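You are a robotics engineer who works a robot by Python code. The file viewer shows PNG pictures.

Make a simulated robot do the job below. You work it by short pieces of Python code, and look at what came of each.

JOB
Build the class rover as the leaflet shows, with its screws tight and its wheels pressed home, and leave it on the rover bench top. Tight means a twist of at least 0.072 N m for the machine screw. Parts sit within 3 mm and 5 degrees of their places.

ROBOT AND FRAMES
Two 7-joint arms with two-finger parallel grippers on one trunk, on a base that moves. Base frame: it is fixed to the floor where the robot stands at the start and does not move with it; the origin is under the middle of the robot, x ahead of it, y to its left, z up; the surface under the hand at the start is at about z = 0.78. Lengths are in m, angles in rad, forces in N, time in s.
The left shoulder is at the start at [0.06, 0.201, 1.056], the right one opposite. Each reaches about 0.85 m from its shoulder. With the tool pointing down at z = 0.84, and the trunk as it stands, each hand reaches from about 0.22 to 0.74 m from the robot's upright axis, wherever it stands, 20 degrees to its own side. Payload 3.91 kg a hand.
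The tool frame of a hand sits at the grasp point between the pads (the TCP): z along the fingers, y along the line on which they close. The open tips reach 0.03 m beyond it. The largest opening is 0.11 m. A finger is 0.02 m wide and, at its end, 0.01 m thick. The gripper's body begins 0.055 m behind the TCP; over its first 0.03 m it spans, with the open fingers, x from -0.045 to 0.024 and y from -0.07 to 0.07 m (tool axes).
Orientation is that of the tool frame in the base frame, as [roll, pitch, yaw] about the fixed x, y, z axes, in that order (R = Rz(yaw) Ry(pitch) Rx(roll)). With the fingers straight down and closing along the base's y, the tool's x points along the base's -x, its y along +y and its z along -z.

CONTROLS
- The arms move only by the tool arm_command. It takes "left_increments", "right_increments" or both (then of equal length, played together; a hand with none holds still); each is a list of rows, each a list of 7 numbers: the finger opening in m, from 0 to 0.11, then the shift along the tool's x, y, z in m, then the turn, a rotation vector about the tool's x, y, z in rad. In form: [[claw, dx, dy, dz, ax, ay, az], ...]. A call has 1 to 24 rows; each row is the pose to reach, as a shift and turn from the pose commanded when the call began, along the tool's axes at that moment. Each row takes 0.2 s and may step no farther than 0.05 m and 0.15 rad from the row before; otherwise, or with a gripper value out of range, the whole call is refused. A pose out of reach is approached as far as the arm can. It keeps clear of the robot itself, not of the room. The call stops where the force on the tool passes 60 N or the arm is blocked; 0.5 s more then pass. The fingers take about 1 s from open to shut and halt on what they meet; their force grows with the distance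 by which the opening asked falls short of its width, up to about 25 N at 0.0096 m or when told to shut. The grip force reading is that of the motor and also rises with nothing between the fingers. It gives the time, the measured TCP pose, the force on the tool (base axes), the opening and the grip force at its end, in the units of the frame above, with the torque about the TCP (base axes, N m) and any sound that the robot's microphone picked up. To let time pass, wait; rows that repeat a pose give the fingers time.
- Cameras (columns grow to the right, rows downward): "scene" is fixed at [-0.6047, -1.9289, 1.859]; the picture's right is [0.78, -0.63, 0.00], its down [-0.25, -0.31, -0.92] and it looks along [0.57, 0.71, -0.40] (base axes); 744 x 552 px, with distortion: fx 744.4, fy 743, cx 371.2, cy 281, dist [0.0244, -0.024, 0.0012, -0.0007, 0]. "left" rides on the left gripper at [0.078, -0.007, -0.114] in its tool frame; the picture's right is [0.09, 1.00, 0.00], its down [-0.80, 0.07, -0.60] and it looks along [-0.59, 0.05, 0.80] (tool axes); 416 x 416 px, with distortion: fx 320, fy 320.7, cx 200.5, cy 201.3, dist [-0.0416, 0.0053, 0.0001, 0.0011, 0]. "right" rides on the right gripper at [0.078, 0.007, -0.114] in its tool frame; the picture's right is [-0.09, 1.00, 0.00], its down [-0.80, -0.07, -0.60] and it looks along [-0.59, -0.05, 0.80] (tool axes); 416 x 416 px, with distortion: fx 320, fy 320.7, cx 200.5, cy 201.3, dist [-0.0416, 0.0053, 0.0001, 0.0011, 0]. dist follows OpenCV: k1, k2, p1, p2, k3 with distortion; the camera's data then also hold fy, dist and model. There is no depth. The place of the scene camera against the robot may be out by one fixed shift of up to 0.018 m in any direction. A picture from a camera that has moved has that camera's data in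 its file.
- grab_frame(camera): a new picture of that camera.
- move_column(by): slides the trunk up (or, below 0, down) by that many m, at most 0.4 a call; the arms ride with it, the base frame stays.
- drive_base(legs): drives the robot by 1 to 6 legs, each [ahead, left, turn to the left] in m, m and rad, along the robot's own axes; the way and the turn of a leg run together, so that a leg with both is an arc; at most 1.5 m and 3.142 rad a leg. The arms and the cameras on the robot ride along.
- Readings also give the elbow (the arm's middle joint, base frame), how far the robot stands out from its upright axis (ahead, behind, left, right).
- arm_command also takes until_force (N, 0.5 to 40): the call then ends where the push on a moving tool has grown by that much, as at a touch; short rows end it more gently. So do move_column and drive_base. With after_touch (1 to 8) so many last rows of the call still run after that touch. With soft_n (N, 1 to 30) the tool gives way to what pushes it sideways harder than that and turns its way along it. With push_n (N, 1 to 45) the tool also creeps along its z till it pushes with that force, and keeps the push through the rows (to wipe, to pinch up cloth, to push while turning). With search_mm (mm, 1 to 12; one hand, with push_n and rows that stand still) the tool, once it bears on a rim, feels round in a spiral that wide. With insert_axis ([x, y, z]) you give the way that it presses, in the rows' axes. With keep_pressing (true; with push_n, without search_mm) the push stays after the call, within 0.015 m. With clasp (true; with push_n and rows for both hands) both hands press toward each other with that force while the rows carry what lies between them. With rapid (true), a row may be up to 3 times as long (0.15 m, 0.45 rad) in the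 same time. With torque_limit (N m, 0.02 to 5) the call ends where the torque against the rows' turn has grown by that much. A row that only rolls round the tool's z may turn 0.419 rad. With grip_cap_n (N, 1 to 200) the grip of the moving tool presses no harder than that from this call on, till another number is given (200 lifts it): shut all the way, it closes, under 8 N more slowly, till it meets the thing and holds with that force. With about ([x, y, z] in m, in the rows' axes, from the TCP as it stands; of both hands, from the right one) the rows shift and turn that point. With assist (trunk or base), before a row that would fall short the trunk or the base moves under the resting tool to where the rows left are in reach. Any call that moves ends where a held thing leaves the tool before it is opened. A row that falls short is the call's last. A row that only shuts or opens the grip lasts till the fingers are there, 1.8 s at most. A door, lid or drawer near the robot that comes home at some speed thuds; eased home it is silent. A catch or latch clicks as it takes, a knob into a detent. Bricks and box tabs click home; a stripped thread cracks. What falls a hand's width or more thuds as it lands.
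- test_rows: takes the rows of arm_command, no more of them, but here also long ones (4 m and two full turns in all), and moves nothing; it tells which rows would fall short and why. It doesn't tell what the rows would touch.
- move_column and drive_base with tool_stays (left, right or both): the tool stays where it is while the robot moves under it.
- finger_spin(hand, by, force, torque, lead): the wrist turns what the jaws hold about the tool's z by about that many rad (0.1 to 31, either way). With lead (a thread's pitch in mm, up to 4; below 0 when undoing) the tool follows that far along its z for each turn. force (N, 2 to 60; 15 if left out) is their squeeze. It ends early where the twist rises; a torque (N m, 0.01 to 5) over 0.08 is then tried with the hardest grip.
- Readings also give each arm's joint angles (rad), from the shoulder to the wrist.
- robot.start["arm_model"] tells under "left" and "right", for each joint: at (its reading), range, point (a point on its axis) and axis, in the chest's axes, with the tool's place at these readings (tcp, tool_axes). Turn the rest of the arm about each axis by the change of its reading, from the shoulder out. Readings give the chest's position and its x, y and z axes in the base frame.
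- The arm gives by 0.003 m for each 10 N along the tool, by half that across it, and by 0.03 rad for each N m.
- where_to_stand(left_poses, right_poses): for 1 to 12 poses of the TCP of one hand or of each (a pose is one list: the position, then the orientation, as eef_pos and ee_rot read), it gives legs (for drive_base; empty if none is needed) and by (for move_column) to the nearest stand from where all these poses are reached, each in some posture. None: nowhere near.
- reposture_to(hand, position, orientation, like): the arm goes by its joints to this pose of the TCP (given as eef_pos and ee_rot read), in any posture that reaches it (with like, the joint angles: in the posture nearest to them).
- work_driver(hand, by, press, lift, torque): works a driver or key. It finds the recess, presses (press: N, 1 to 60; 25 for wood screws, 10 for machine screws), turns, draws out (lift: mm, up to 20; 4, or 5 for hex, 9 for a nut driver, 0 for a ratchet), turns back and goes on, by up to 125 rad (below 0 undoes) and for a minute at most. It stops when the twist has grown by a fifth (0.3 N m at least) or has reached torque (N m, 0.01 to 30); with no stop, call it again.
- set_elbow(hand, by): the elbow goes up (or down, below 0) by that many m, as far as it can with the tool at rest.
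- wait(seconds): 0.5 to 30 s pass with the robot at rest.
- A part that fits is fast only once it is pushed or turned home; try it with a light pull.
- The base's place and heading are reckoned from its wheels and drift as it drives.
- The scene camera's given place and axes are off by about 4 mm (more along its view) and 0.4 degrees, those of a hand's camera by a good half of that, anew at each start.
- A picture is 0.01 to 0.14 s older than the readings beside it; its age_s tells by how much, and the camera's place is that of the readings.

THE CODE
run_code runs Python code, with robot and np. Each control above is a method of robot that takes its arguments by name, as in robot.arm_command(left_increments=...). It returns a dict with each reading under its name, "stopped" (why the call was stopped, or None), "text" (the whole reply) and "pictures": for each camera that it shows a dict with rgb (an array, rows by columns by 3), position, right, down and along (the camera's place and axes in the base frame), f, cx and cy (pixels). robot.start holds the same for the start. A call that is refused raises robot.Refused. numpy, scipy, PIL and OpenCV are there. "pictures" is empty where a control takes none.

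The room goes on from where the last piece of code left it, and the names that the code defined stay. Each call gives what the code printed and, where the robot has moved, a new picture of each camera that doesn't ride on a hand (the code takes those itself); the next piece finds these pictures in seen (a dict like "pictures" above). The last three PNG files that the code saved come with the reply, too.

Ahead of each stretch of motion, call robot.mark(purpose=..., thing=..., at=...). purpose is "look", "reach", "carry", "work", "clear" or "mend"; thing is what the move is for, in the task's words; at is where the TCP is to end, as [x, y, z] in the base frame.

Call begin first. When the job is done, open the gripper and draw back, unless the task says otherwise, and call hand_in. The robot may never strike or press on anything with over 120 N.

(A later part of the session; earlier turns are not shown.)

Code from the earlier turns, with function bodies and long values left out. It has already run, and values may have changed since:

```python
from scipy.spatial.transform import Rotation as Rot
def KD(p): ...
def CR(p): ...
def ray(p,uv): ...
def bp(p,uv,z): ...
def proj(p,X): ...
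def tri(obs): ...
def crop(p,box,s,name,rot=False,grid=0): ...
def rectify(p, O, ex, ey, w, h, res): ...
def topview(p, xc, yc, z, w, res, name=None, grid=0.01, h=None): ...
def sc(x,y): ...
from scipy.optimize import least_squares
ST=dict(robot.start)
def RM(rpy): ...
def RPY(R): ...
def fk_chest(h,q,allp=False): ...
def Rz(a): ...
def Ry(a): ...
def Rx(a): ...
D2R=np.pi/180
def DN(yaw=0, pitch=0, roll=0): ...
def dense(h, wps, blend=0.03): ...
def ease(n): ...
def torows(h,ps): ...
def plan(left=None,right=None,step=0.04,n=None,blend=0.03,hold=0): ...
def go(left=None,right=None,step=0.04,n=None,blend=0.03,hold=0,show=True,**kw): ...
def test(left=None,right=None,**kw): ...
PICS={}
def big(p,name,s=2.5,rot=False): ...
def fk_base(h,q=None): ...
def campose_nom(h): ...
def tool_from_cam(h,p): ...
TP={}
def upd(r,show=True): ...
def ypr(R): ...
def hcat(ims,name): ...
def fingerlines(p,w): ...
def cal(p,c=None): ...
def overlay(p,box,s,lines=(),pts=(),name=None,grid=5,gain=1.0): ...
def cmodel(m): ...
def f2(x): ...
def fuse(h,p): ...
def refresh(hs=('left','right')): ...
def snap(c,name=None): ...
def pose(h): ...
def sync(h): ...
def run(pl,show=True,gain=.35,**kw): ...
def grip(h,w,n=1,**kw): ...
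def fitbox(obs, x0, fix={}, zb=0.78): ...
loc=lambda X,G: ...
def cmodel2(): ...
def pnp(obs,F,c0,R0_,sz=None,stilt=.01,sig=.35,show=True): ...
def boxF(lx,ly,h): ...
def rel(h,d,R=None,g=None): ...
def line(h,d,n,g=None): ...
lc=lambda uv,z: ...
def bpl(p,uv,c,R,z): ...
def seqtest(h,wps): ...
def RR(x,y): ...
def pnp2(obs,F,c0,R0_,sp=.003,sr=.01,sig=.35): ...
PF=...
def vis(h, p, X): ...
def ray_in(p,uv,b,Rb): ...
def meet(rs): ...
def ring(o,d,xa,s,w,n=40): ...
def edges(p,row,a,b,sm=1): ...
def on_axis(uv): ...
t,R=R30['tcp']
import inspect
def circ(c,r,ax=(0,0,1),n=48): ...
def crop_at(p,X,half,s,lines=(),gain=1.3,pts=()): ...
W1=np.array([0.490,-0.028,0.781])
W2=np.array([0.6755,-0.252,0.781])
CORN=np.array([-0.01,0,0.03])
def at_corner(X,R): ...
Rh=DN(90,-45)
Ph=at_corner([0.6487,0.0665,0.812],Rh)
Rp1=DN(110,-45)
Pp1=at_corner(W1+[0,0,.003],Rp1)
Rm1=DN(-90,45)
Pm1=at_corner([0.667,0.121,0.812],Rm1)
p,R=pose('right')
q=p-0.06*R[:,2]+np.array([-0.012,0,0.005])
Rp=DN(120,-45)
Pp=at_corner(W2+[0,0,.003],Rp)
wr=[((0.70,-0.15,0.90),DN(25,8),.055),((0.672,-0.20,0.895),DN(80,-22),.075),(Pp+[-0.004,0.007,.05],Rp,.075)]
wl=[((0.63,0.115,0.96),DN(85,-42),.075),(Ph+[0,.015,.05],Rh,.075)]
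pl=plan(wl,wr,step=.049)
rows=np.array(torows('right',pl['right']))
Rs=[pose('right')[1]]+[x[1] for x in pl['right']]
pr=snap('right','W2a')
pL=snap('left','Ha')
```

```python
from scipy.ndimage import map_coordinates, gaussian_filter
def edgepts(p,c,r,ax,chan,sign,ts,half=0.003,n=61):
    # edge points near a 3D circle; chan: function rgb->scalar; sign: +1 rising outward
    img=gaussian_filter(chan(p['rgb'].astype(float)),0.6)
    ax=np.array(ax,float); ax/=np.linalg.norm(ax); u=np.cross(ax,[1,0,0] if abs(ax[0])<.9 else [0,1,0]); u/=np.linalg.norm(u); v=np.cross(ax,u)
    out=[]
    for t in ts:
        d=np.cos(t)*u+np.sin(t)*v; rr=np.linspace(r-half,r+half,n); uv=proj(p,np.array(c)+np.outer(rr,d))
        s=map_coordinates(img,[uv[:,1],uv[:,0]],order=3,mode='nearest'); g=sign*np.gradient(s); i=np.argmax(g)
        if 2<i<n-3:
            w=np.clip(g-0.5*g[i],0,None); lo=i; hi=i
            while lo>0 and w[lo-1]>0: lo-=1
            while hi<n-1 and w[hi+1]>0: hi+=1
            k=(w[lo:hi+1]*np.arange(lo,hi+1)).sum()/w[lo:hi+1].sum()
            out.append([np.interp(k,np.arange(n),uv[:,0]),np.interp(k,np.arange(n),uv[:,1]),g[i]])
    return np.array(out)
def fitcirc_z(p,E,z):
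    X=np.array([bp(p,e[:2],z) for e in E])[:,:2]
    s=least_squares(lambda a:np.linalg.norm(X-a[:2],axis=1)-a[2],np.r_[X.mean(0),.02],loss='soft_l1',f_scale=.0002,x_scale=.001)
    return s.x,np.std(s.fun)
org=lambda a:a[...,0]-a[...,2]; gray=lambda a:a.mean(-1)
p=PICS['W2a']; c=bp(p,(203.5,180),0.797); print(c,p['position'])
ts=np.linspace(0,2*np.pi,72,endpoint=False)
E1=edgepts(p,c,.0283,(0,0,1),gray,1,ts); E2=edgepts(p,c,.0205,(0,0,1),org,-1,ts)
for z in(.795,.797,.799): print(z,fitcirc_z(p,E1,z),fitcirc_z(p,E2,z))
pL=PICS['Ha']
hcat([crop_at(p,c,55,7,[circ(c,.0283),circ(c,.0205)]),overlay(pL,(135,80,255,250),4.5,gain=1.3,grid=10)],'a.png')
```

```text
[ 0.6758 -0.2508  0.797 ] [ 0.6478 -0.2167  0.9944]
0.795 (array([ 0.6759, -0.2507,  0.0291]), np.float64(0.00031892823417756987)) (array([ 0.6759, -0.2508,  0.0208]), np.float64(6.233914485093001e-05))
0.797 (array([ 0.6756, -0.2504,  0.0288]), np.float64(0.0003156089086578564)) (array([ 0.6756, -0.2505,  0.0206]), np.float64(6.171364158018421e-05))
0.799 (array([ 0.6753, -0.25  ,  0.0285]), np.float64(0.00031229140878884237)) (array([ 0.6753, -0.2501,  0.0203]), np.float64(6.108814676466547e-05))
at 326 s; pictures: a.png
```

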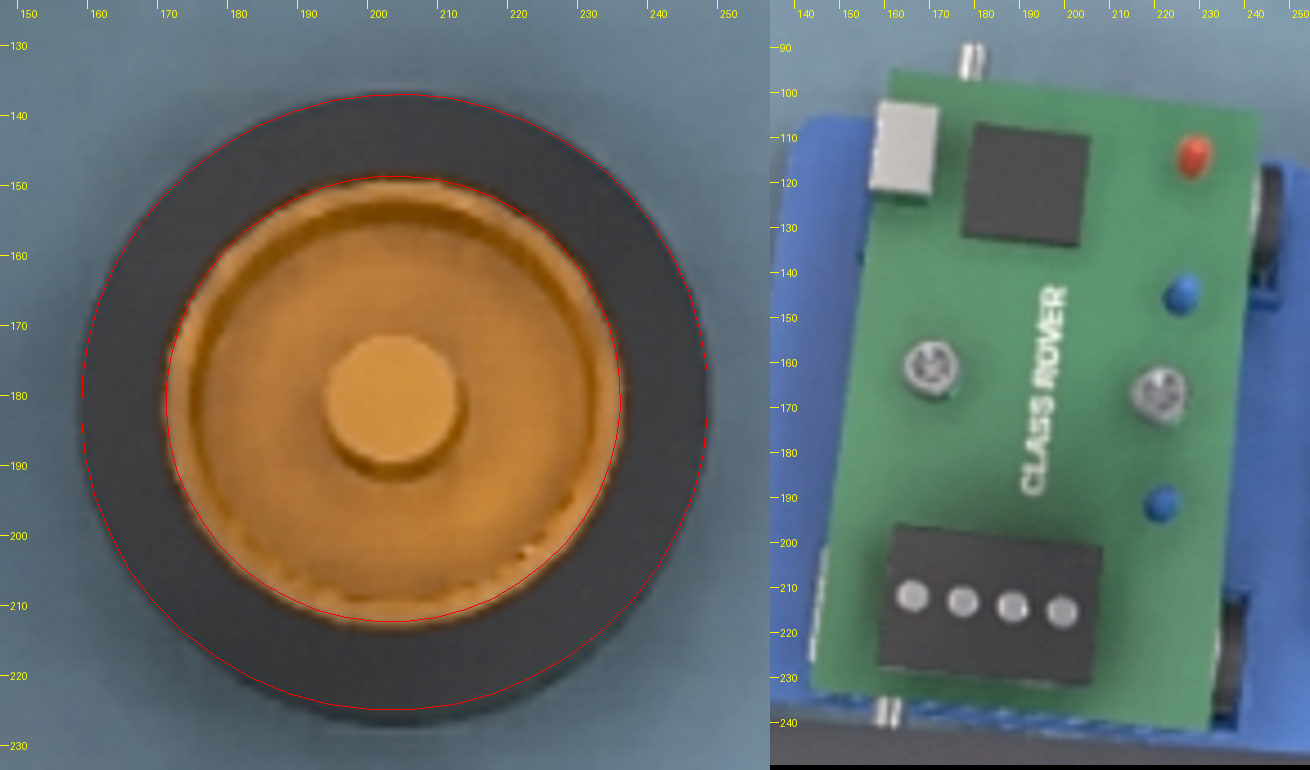

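```python
pL=PICS['Ha']
O={'c1':(243.5,104.3),'c4':(161,94.7),'c3':(143.2,232.8),'c2':(232,242.2)}
Pb,Rb=pnp([(pL,O)],PF,np.array([0.632,0.0664,0.820]),np.eye(3),stilt=.015)
print([ (k,np.round(proj(pL,Pb+Rb@PF[k]),1)) for k in O])
zs=Pb[2]+(Rb@np.array([0.0355,0,-0.01325]))[2]
for uv in((179.7,88.7),(179.2,96),(161,237.5)):
    X=bp(pL,uv,zs); print(uv,X,np.round(Rb.T@(X-Pb)*1000,1))
for uv in((220.7,167.3),(170.3,161.2)): print(np.round(Rb.T@(bp(pL,uv,Pb[2]+.004)-Pb)*1000,1))
c=bp(pL,(397,76),0.797); print(c)
E2=edgepts(pL,c,.0205,(0,0,1),org,-1,ts); E2=E2[E2[:,0]<412]
print(fitcirc_z(pL,E2,.797), tri([(pL,(397,76)),(PICS['put1l'],(168,3.5))]))
crop_at(pL,c-[0,0,.008],48,8,[circ(c,.0283),circ(c,.0205),circ(c-[0,0,.018],.0283)]).save('a.png')
```

```text
pos [0.6335 0.0659 0.8186] rot [-0.27  0.21 -2.29] rms px 0.13 sd mm [0.12 0.16 0.6 ]
[('c1', array([243.7, 104.5])), ('c4', array([160.8,  94.7])), ('c3', array([143.1, 232.8])), ('c2', array([232.1, 242. ]))]
(179.7, 88.7) [0.6655 0.0038 0.8052] [ 34.5 -60.7 -13.5]
(179.2, 96) [0.6655 0.0096 0.8052] [ 34.2 -54.9 -13.5]
(161, 237.5) [0.6706 0.1136 0.8052] [ 35.2  49.2 -13. ]
[ 0.3 -0.   4. ]
[33.7 -0.3  4.1]
[ 0.4901 -0.0289  0.797 ]
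code112:14: RuntimeWarning: invalid value encountered in scalar divide
  k=(w[lo:hi+1]*np.arange(lo,hi+1)).sum()/w[lo:hi+1].sum()
(array([ 0.4902, -0.0292,  0.0204]), np.float64(0.00022411809763724365)) (array([ 0.4897, -0.0286,  0.7967]), array([0.0005, 0.0005]))
at 326 s; pictures: a.png
```

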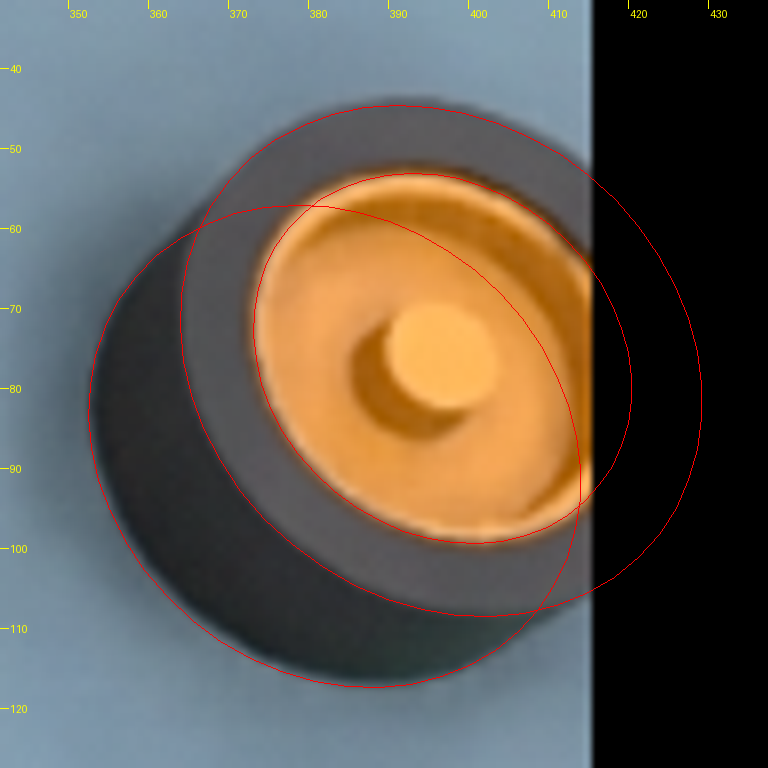

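```python
W1=np.array([0.490,-0.029,0.781]); W2=np.array([0.6756,-0.2505,0.781])
Pp=vis('right',PICS['W2a'],at_corner(W2+[0,0,.003],Rp))
Rh=DN(87.7,-45); cb=Pb+Rb@np.array([0.017,0,0]); Ph=vis('left',PICS['Ha'],at_corner([cb[0],cb[1],0.811],Rh))
print(Pp,Ph)
robot.mark(purpose='reach',thing='wheel',at=[float(x) for x in Pp])
r=go(left=[(Ph,Rh,.071)],right=[(Pp,Rp,.071)],step=.016)
pr=snap('right','W2b'); pL=snap('left','Hb')
big(pr,'a.png',2); big(pL,'b.png',2)
```

```text
[ 0.6686 -0.2386  0.8121] [0.6509 0.0791 0.8391]
t 327.8 stopped: None
  left [0.6521 0.0785 0.8392] ypr [ 88.01 -45.03  -0.07] F [0.1, -0.6, -0.5] M [-0.02, 0.01, -0.03] w 0.0718 gf 0.0
  right [ 0.6687 -0.2385  0.8125] ypr [119.91 -44.88   0.23] F [0.4, -0.3, -0.9] M [-0.03, 0.01, -0.02] w 0.0716 gf 0.1
  err left [ 1.1 -0.6  0.1] [-0.04 -0.07  0.31]
  err right [0.1 0.1 0.4] [-0.01  0.26 -0.09]
at 328 s; pictures: scene, a.png, b.png
```

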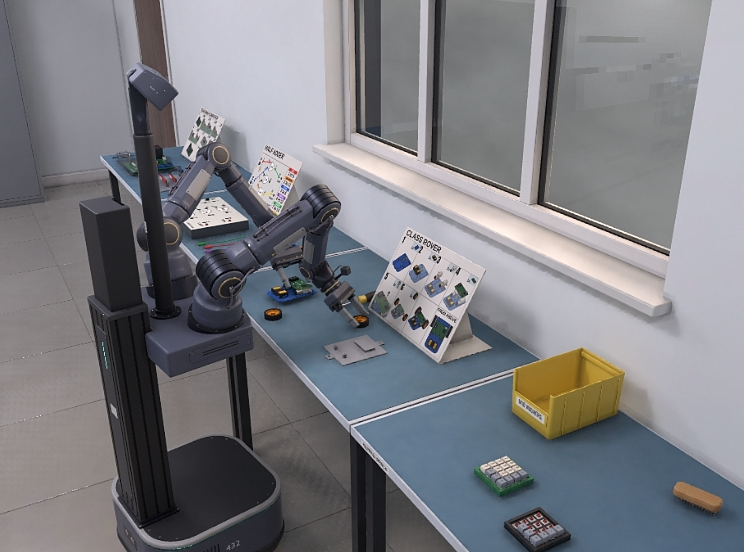

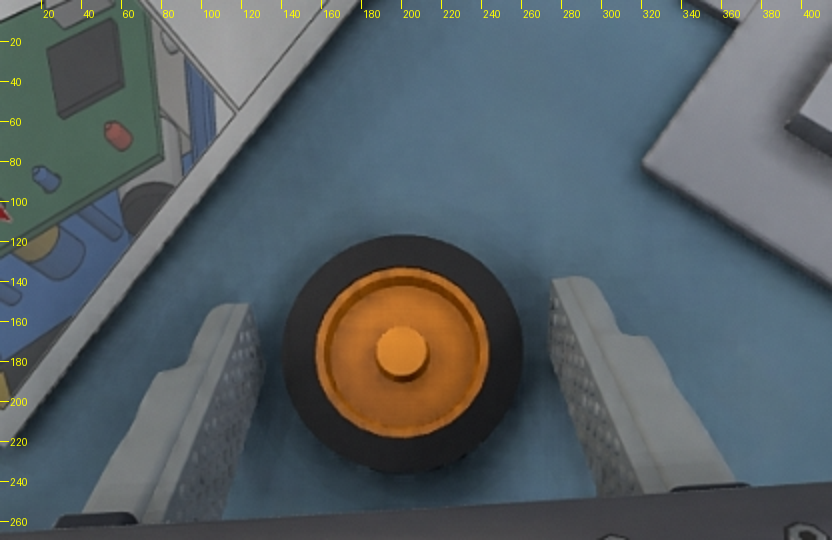

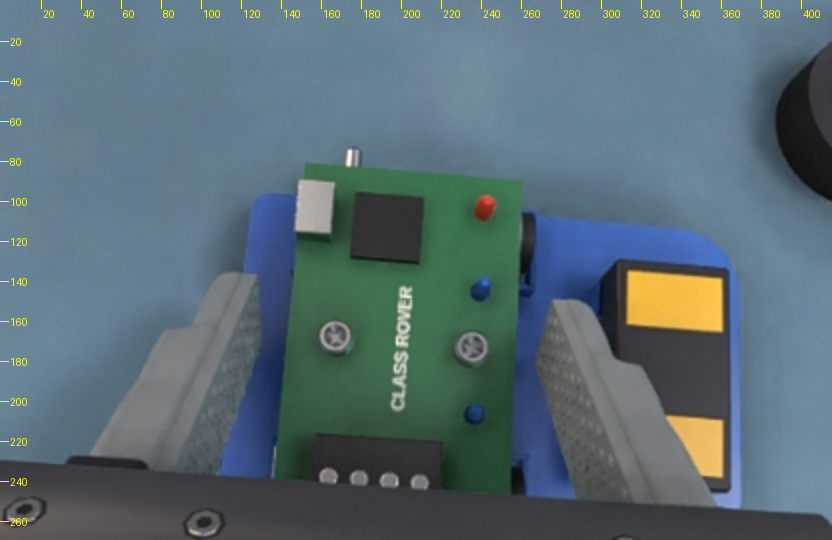

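```python
def fitwheel(obs,c0,ax0,r=None,sc=None,sax=.02,show=True):
    # obs: list of (p,E,radius or None, offset along axis); returns centre, axis
    ax0=np.array(ax0,float); u=np.cross(ax0,[1,0,0] if abs(ax0[0])<.9 else [0,1,0]); u/=np.linalg.norm(u); v=np.cross(ax0,u)
    def f(x):
        ax=ax0+x[3]*u+x[4]*v; ax/=np.linalg.norm(ax); res=[]
        for p,E,rr,off in obs:
            rr=x[5] if rr is None else rr
            o=np.array(p['position']); D=np.array([bp(p,e[:2],o[2]-1)-o if False else RAY(p,e[:2]) for e in E]); c=x[:3]+off*ax
            t=((c-o)@ax)/(D@ax); X=o+D*t[:,None]; res+=list((np.linalg.norm(X-c,axis=1)-rr)/.0002)
        res+=[x[3]/sax,x[4]/sax,(x[5]-.0205)/.01]
        if sc: res+=list((x[:3]-c0)/sc)
        return res
    s=least_squares(f,np.r_[c0,0,0,.0205],x_scale=.001,loss='soft_l1'); ax=ax0+s.x[3]*u+s.x[4]*v; ax/=np.linalg.norm(ax)
    if show: print('c',s.x[:3],'ax',ax,'r',round(s.x[5],5),'rms mm',round(np.sqrt(np.mean(s.fun**2))*.2,3))
    return s.x[:3],ax
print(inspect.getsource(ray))
_rc={}
def RAY(p,uv):
    k=(id(p),round(uv[0],3),round(uv[1],3))
    if k not in _rc:
        r=ray(p,uv); _rc[k]=np.array(r[1] if isinstance(r,tuple) else r)
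    return _rc[k]
pa,pb=PICS['W2a'],PICS['W2b']; c=np.array([.6756,-.2505,.797])
Ea=edgepts(pa,c,.0205,(0,0,1),org,-1,ts); Eb=edgepts(pb,c,.0205,(0,0,1),org,-1,ts)
cw,ax=fitwheel([(pa,Ea,None,0),(pb,Eb,None,0)],c,(0,0,1),sax=.002)
print(fitcirc_z(pb,Eb,.797),fitcirc_z(pb,Eb,.799))
t,R=pb['tcp']; print('corner',t+R@CORN)
pL=PICS['Hb']
hcat([overlay(pL,(135,60,275,250),4.5,gain=1.3,grid=10),crop_at(pb,c,68,6,[circ(c,.0285),circ(c,.0206)])],'a.png')
```

```text
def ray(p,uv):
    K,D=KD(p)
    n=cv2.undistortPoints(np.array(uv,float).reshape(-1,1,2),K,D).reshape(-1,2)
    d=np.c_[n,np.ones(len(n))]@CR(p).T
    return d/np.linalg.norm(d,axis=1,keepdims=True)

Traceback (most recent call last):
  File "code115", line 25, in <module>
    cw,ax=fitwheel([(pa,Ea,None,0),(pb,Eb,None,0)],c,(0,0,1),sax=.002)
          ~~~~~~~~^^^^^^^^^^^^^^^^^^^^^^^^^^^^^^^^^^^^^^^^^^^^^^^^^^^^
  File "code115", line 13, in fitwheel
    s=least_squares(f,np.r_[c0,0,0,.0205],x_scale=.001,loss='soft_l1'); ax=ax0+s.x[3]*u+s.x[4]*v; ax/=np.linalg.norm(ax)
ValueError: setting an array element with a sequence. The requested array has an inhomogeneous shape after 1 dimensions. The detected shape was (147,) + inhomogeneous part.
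at 328 s; pictures: none, as the robot has not moved
```

```python
def fitwheel(obs,c0,ax0,sc=None,sax=.02,show=True):
    ax0=np.array(ax0,float); ax0/=np.linalg.norm(ax0); u=np.cross(ax0,[1,0,0] if abs(ax0[0])<.9 else [0,1,0]); u/=np.linalg.norm(u); v=np.cross(ax0,u)
    Ds=[ray(p,np.ascontiguousarray(E[:,:2])) for p,E,_,_ in obs]
    def f(x):
        ax=ax0+x[3]*u+x[4]*v; ax/=np.linalg.norm(ax); res=[]
        for (p,E,rr,off),D in zip(obs,Ds):
            rr=x[5] if rr is None else rr
            o=np.array(p['position']); c=x[:3]+off*ax
            t=((c-o)@ax)/(D@ax); X=o+D*t[:,None]; res+=list((np.linalg.norm(X-c,axis=1)-rr)/.0002)
        res+=[x[3]/sax,x[4]/sax,(x[5]-.0205)/.01]
        if sc: res+=list((x[:3]-c0)/sc)
        return res
    s=least_squares(f,np.r_[c0,0,0,.0205],x_scale=.001,loss='soft_l1'); ax=ax0+s.x[3]*u+s.x[4]*v; ax/=np.linalg.norm(ax)
    if show: print('c',s.x[:3],'ax',ax,'r',round(s.x[5],5),'rms mm',round(np.sqrt(np.mean(s.fun**2))*.2,3))
    return s.x[:3],ax
cw,ax=fitwheel([(pa,Ea,None,0),(pb,Eb,None,0)],c,(0,0,1),sax=.002)
print(fitcirc_z(pb,Eb,.797),fitcirc_z(pb,Eb,.799))
t,R=pb['tcp']; print('corner',t+R@CORN)
pL=PICS['Hb']
hcat([overlay(pL,(135,60,275,250),4.5,gain=1.3,grid=10),crop_at(pb,c,68,6,[circ(c,.0285),circ(c,.0206)])],'a.png')
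```

```text
c [ 0.6765 -0.2513  0.7906] ax [-0.0001 -0.0006  1.    ] r 0.0213 rms mm 0.225
(array([ 0.6755, -0.2498,  0.0205]), np.float64(4.622306101697342e-05)) (array([ 0.6752, -0.2495,  0.0202]), np.float64(4.559551887162288e-05))
corner [ 0.6757 -0.2507  0.7842]
at 328 s; pictures: a.png
```

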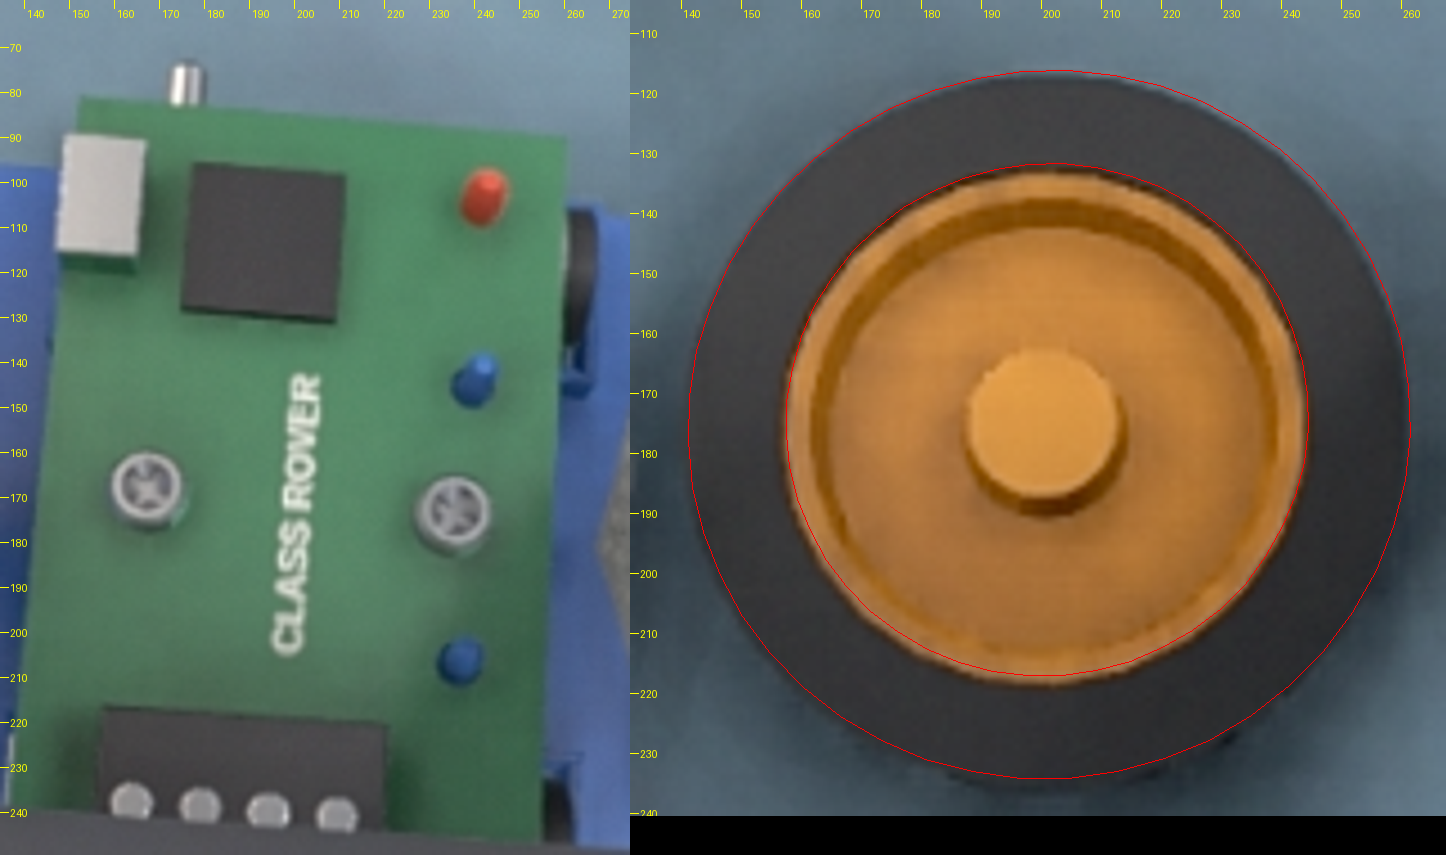

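```python
robot.mark(purpose='reach',thing='wheel',at=[float(x) for x in TP['right'][0]])
pl={h:[(*pose(h),g) for g in gs] for h,gs in(('left',(.063,.056,.048,0,0)),('right',(.062,.055,.047,0,0)))}
r=run(pl)
pr=snap('right','W2c'); pL=snap('left','Hc')
big(pr,'a.png',2); big(pL,'b.png',2)
```

```text
t 330.2 stopped: None
  left [0.6519 0.0788 0.8396] ypr [ 87.86 -45.02   0.08] F [-0.4, 0.7, -0.3] M [0.03, -0.06, 0.0] w 0.0575 gf 23.6
  right [ 0.6677 -0.2389  0.8117] ypr [119.98 -45.25  -0.07] F [0.6, -1.5, 0.8] M [-0.03, 0.04, 0.01] w 0.0573 gf 23.6
  err left [ 0.6 -0.1  0.5] [-0.01  0.1   0.05]
  err right [-0.9 -0.3 -0.5] [-0.18 -0.28  0.01]
at 330 s; pictures: scene, a.png, b.png
```

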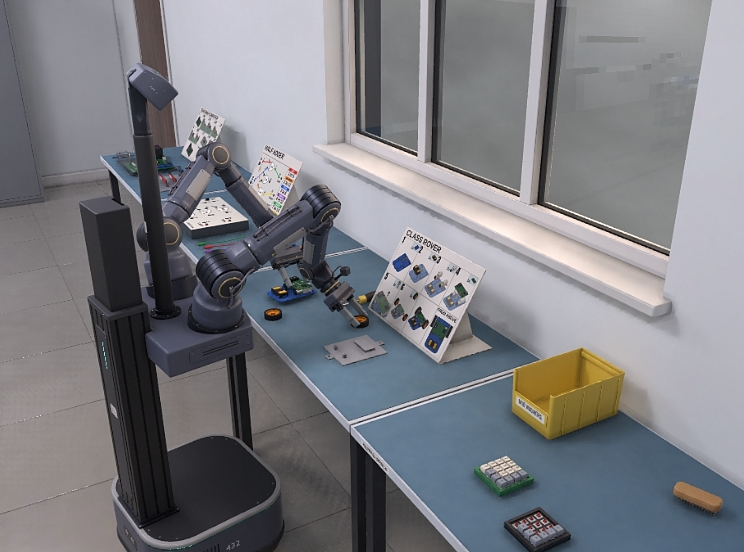

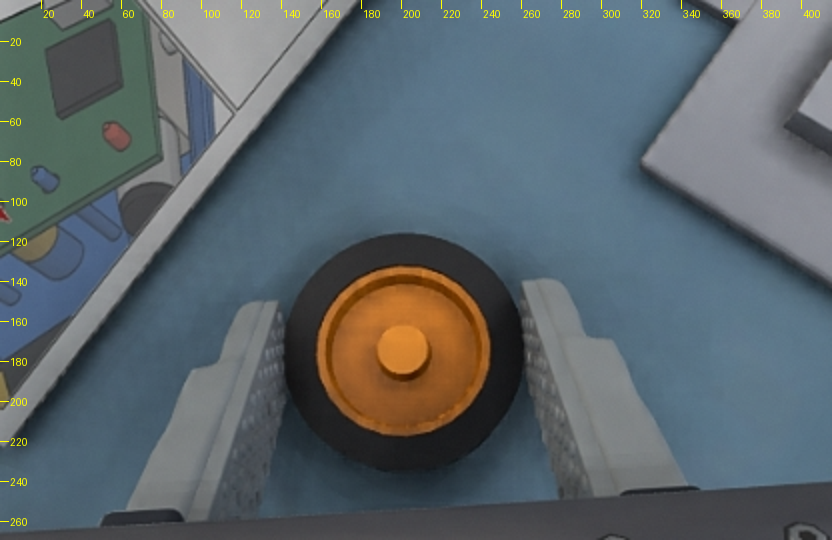

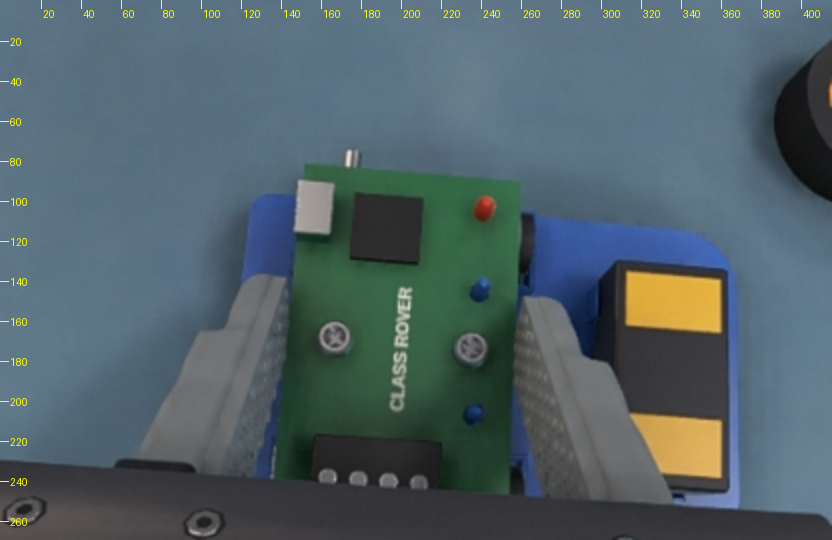

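```python
pc=PICS['W2c']; c=np.array([.675,-.2502,.797]); Ec=edgepts(pc,c,.0205,(0,0,1),org,-1,ts)
x,_=fitcirc_z(pc,Ec,.797); print(x)
t,R=pc['tcp']; wo_r=R.T@(np.array([x[0],x[1],.797])-t); wa_r=R.T@np.array([0,0,-1.]); print('wheel outer centre in tool',wo_r,'bore dir',wa_r)
TW=0.0175
pL=PICS['Hc']
hcat([overlay(pL,(140,65,275,130),6,gain=1.3,grid=5),overlay(pL,(150,155,250,220),6,gain=1.3,grid=5)],'a.png')
```

```text
[ 0.6744 -0.2506  0.0204]
wheel outer centre in tool [-0.0009  0.0001  0.02  ] bore dir [-0.7102  0.0013  0.704 ]
at 330 s; pictures: a.png
```

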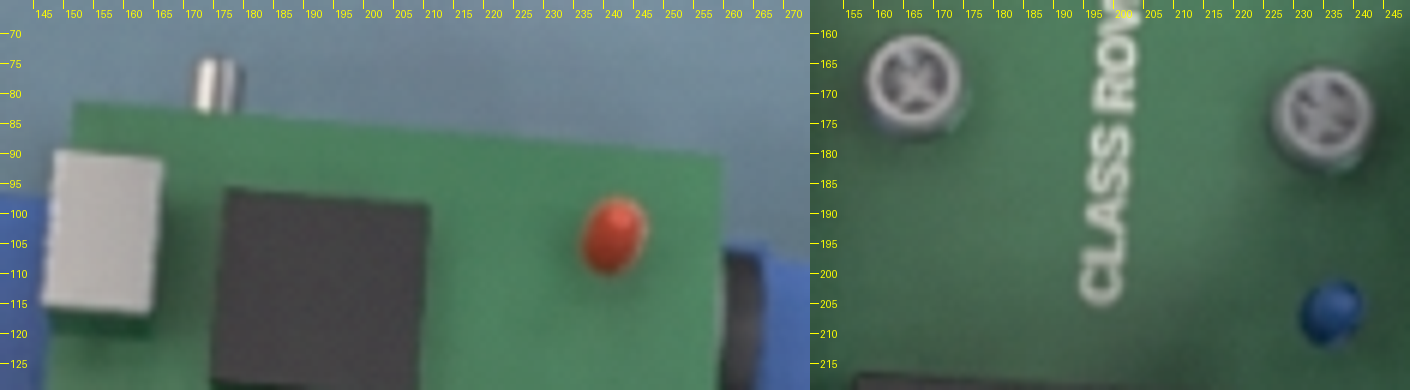

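```python
PF['s1']=np.array([0,0,.004]); PF['s2']=np.array([.034,0,.004]); PF['shR']=np.array([.0347,-.0595,-.01325]); PF['shL']=np.array([.0352,.0595,-.01325])
Pb2,Rb2=pnp([(pL,{'c1':(259.6,90.3),'c4':(151.5,81.2),'s1':(235.2,173.0),'s2':(166.6,167.3)})],PF,Pb,Ry(0.95*D2R) @Rz(-2.3*D2R) if np.allclose(Rz(np.pi)[0,0],-1) else Ry(0.95)@Rz(-2.3),stilt=.005)
X=bp(pL,(175.5,74.5),(Pb2+Rb2@PF['shR'])[2]); print('shaft tip',X,np.round(Rb2.T@(X-Pb2)*1000,1))
t,R=pL['tcp']; b_l=(R.T@(Pb2-t),R.T@Rb2)
def rotabout(P,Q,piv,ax,a):
    E=Rot.from_rotvec(np.array(ax,float)*a).as_matrix(); return piv+E@(P-piv),E@Q
P0,Q0=pose('left'); piv=Pb2+Rb2@np.array([-0.067,0,-0.039]); print(piv)
PL,QL=rotabout(P0,Q0,piv,Rb2[:,1],-3.0*D2R); PL=PL+[0,0,.0006]
print(PL-P0)
tl=PL+(t-P0); Pb3=tl+QL@Q0.T@R@b_l[0]; Rb3=QL@Q0.T@Rb2
tip=Pb3+Rb3@PF['shR']; sd=-Rb3[:,1]; print('tip',tip,'dir',sd)
yaw=np.degrees(np.arctan2(-sd[1],-sd[0])); Rm=DN(yaw,45); 
E=Rot.align_vectors([-sd],[Rm@wa_r])[0].as_matrix(); Rm=E@Rm; print(ypr(Rm))
def wheelpose(X,Rm,wo,wa): return np.array(X)-Rm@(wo+TW*wa)
Pm=wheelpose(tip+0.014*sd,Rm,wo_r,wa_r); print(Pm)
p,Q=pose('right')
wr=[(p+[0,0.005,.045],Q,0),((0.667,-0.15,0.885),DN(103,0),0),(Pm+[0,-.035,.02],Rm,0),(Pm,Rm,0)]
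pl=plan([(PL,QL,0)],wr,step=.04,blend=.02); print(len(pl['right']))
for P_,R_,g in pl['right']: print(np.round(P_,3),ypr(R_),'wheel',np.round(P_+R_@(wo_r+.009*wa_r),3),'cam',np.round(P_+R_@[.078,0,-.114],3))
print(robot.test_rows(left_increments=torows('left',pl['left']),right_increments=torows('right',pl['right']))['text'])
```

```text
pos [0.6342 0.0646 0.8175] rot [ 0.16  0.79 -2.17] rms px 0.27 sd mm [0.12 0.21 0.55]
shaft tip [0.6664 0.0031 0.8036] [ 34.7 -60.3 -13.2]
[0.5667 0.0673 0.7795]
[-0.0032  0.0001  0.0049]
tip [0.665  0.0039 0.8095] dir [-0.0379 -0.9993 -0.0027]
[87.75 44.91  0.  ]
[ 0.6633 -0.0423  0.8229]
19
[ 0.669 -0.237  0.823] [119.97 -44.96   0.08] wheel [ 0.675 -0.249  0.799] cam [ 0.656 -0.215  0.959]
[ 0.669 -0.234  0.847] [119.84 -44.59   0.02] wheel [ 0.675 -0.246  0.823] cam [ 0.657 -0.213  0.983]
[ 0.668 -0.224  0.86 ] [118.19 -40.08  -0.58] wheel [ 0.674 -0.234  0.835] cam [ 0.661 -0.213  0.998]
[ 0.668 -0.213  0.864] [115.86 -33.86  -1.19] wheel [ 0.672 -0.22   0.838] cam [ 0.666 -0.215  1.002]
[ 0.668 -0.201  0.868] [113.47 -27.62  -1.55] wheel [ 0.671 -0.206  0.841] cam [ 0.671 -0.218  1.005]
[ 0.668 -0.19   0.872] [111.06 -21.36  -1.65] wheel [ 0.669 -0.192  0.845] cam [ 0.675 -0.22   1.006]
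[ 0.668 -0.178  0.876] [108.66 -15.11  -1.48] wheel [ 0.668 -0.178  0.848] cam [ 0.679 -0.222  1.006]
[ 0.667 -0.167  0.879] [106.28  -8.88  -1.05] wheel [ 0.667 -0.163  0.852] cam [ 0.682 -0.224  1.004]
[ 0.667 -0.155  0.883] [103.97  -2.66  -0.39] wheel [ 0.666 -0.149  0.857] cam [ 0.684 -0.226  1.001]
[ 0.667 -0.144  0.882] [101.83   3.57  -0.44] wheel [ 0.665 -0.135  0.856] cam [ 0.683 -0.228  0.991]
[ 0.666 -0.134  0.876] [99.72  9.87 -1.04] wheel [ 0.665 -0.122  0.851] cam [ 0.681 -0.229  0.975]
[ 0.666 -0.124  0.87 ] [97.55 16.18 -1.4 ] wheel [ 0.664 -0.109  0.847] cam [ 0.678 -0.23   0.958]
[ 0.665 -0.114  0.864] [95.36 22.5  -1.52] wheel [ 0.664 -0.097  0.842] cam [ 0.674 -0.229  0.939]
[ 0.665 -0.103  0.858] [93.17 28.82 -1.39] wheel [ 0.664 -0.084  0.838] cam [ 0.67  -0.227  0.92 ]
[ 0.664 -0.093  0.852] [91.   35.13 -1.03] wheel [ 0.664 -0.072  0.835] cam [ 0.666 -0.223  0.9  ]
[ 0.664 -0.083  0.846] [88.89 41.42 -0.43] wheel [ 0.664 -0.06   0.831] cam [ 0.661 -0.217  0.88 ]
[ 0.663 -0.066  0.837] [87.82 44.71 -0.03] wheel [ 0.664 -0.042  0.823] cam [ 0.658 -0.202  0.863]
[ 0.663 -0.049  0.827] [87.75 44.91  0.  ] wheel [ 0.664 -0.025  0.813] cam [ 0.658 -0.185  0.852]
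[ 0.663 -0.042  0.823] [87.75 44.91  0.  ] wheel [ 0.664 -0.019  0.809] cam [ 0.658 -0.178  0.849]
every row is in reach
at 330 s; pictures: scene
```

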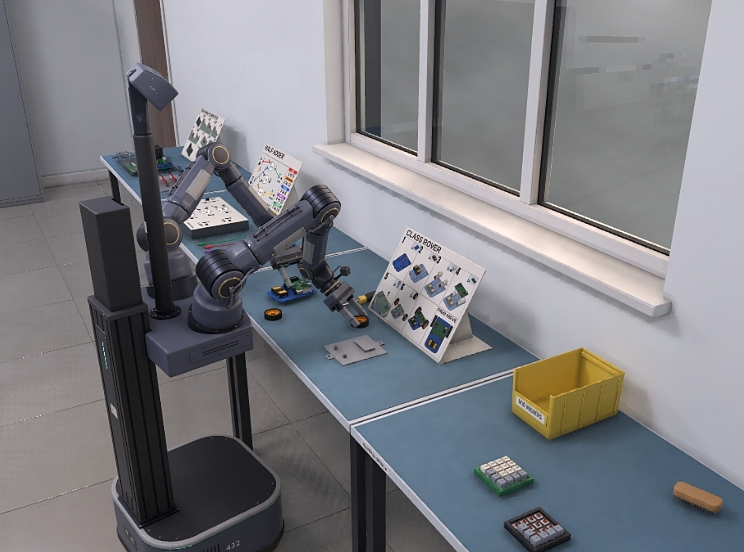

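```python
Pm=wheelpose(tip+0.015*sd+[0,0.001,.004],Rm,wo_r,wa_r)
wr=[(p+[0,0.005,.045],Q,0),((0.667,-0.15,0.885),DN(103,0),0),(Pm+[0,-.035,.02],Rm,0),(Pm,Rm,0)]
pl=plan([(PL,QL,0)],wr,step=.04,blend=.02)
robot.mark(purpose='carry',thing='wheel',at=[float(x) for x in Pm])
r=run(pl)
pr=snap('right','M2a'); pL=snap('left','Hd')
big(pr,'a.png',2); big(pL,'b.png',2)
```

```text
t 334.5 stopped: None
  left [0.649  0.0778 0.8445] ypr [ 87.95 -45.16  -2.9 ] F [-0.1, -1.0, -3.3] M [0.03, -0.07, -0.02] w 0.0575 gf 23.9
  right [ 0.6637 -0.0427  0.8275] ypr [87.89 44.7  -0.11] F [-0.2, 0.5, -0.2] M [0.0, 0.03, -0.01] w 0.0573 gf 24.0
  err left [ 0.9 -1.1  0.4] [-0.14  0.13  0.14]
  err right [ 0.4 -0.5  0.6] [-0.21 -0.1   0.14]
at 334 s; pictures: scene, a.png, b.png
```

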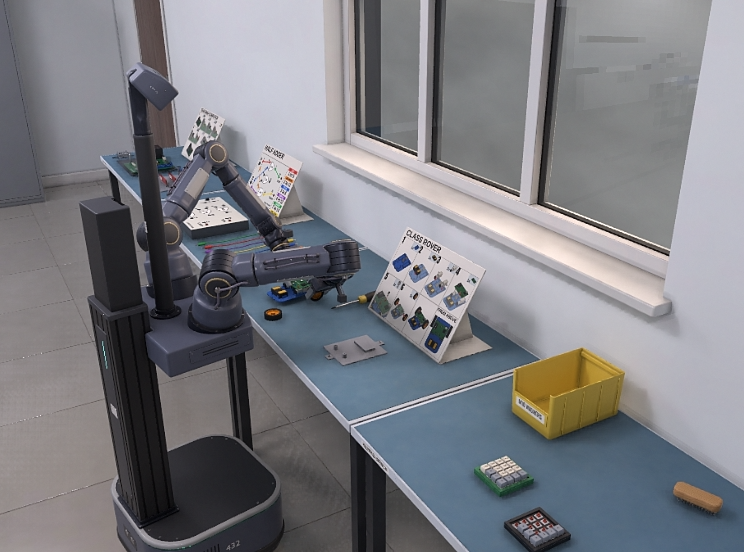

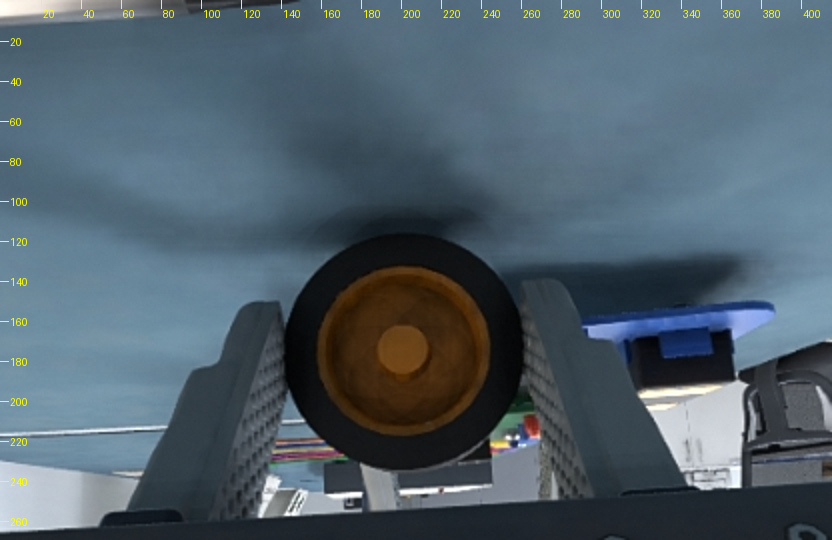

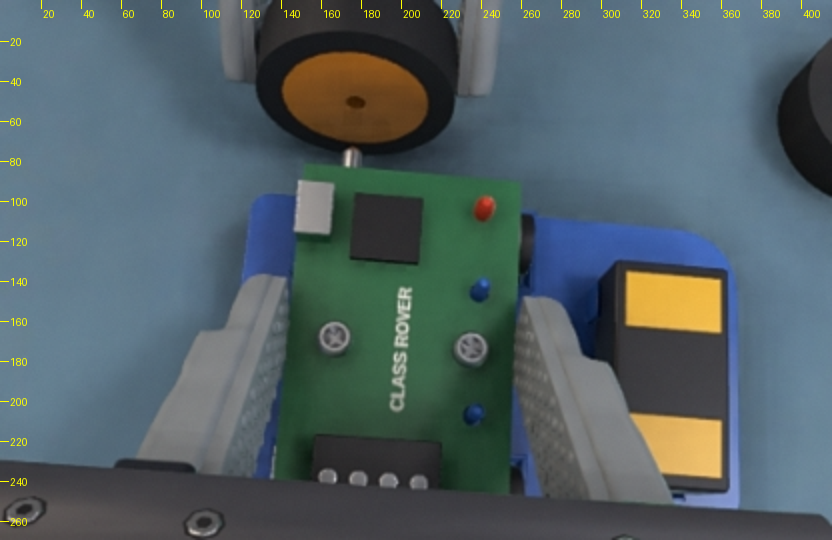

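```python
t,R=pL['tcp']; Pb3=t+R@b_l[0]; Rb3=R@b_l[1]; tip=Pb3+Rb3@PF['shR']; print('board by left cam',Pb3,Rot.from_matrix(Rb3).as_euler('xyz',degrees=True),'tip',tip)
t,R=pr['tcp']; wi=t+R@(wo_r+TW*wa_r); wa=R@wa_r; print('bore by right hand',wi,wa)
Ei=edgepts(pL,wi,.0205,wa,org,-1,ts,half=.006)
ci,ai=fitwheel([(pL,Ei,.0204,0)],wi,wa,sax=.03)
BO=np.array([0.0097,0,0.0238])
def ch(X): return Pb3+(np.array(X,float)-BO)@Rb3.T
brd=[Pb3+Rb3@PF[k] for k in('c1','c2','c3','c4','c1')]
deck=ch([[-.06,-.05,0],[.075,-.05,0]])
bat=ch([[-.0456-.0155,-.0305,0],[-.0456-.0155,-.0305,.0165],[-.0456+.0155,-.0305,.0165],[-.0456+.0155,-.0305,0]])
overlay(pL,(115,5,255,105),9,[circ(ci,.0204,ai),(circ(ci,.0027,ai),(0,255,0)),(circ(tip,.0027,Rb3[:,1]),(0,255,255)),([tip,tip-.02*Rb3[:,1]],(0,255,255))],name='a.png',gain=1.5)
overlay(pr,(235,135,395,235),8,[brd,deck,bat],name='b.png',gain=1.7)
```

```text
board by left cam [0.6324 0.0635 0.8216] [ 0.0224 -2.1891 -2.0841] tip [0.6654 0.0028 0.8097]
bore by right hand [ 0.6648 -0.0106  0.8139] [ 0.0354  0.9994 -0.0009]
c [ 0.6642 -0.0077  0.8179] ax [0.0353 0.9994 0.0064] r 0.0205 rms mm 0.099
at 334 s; pictures: a.png, b.png
```

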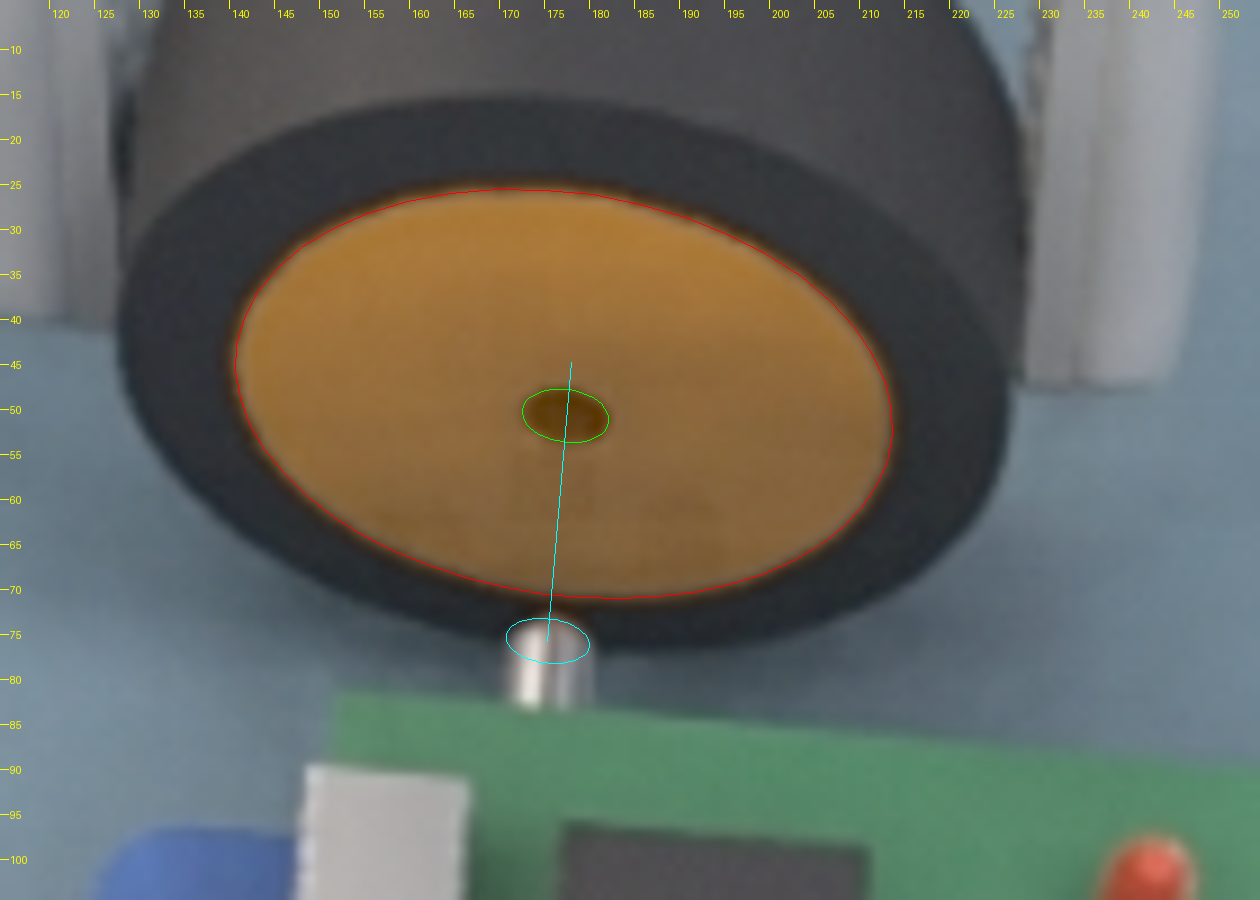

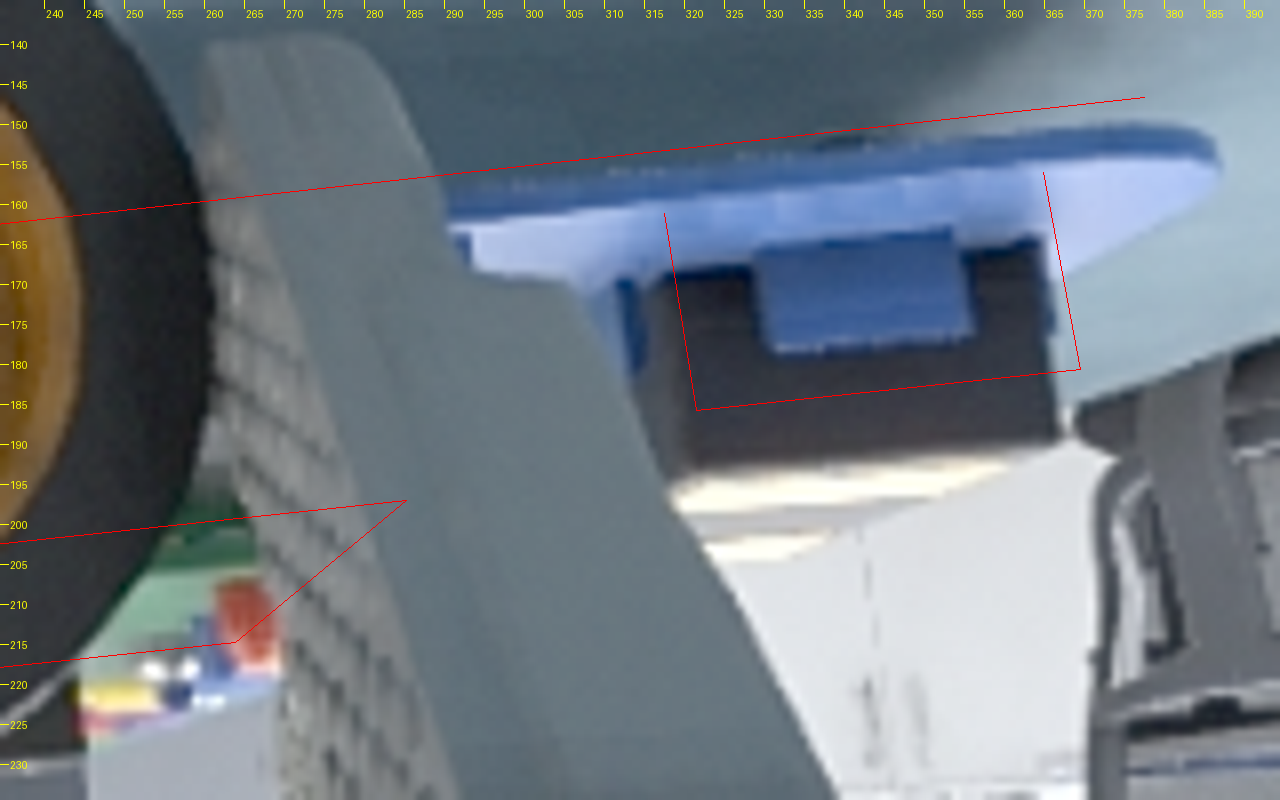

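```python
p,Q=pose('right'); sdir=Rb3[:,1].copy(); sdir[2]=0; sdir/=np.linalg.norm(sdir)
off=np.array([0,0,-.0007]); ds=[.004,.008,.0115,.0135]+list(.0135+.001*np.arange(1,10))
pl={'right':[(p+sdir*d+off*min(1,d/.008),Q,0) for d in ds]}
robot.mark(purpose='work',thing='wheel',at=[float(x) for x in pl['right'][-1][0]])
P_start=TP['right'][0].copy()
r=run(pl,until_force=5)
print('advance',(TP['right'][0]-P_start)@sdir)
pr=snap('right','M2b'); pL=snap('left','He')
hcat([overlay(pL,(115,20,255,120),6,gain=1.5,grid=10),overlay(pr,(130,100,395,245),3.5,gain=1.7,grid=20)],'a.png')
```

```text
t 337.5 stopped: None
  left [0.6485 0.0793 0.8441] ypr [ 88.12 -45.1   -2.81] F [1.2, 1.9, -1.8] M [0.1, -0.06, 0.08] w 0.0575 gf 23.9
  right [ 0.6639 -0.0202  0.8261] ypr [87.95 44.61 -0.03] F [-0.9, -1.9, -0.2] M [-0.03, 0.0, 0.02] w 0.0573 gf 23.4
  err right [-0.3 -0.2 -0.3] [-0.22  0.02  0.15]
advance 0.022529328253329126
at 338 s; pictures: scene, a.png
```

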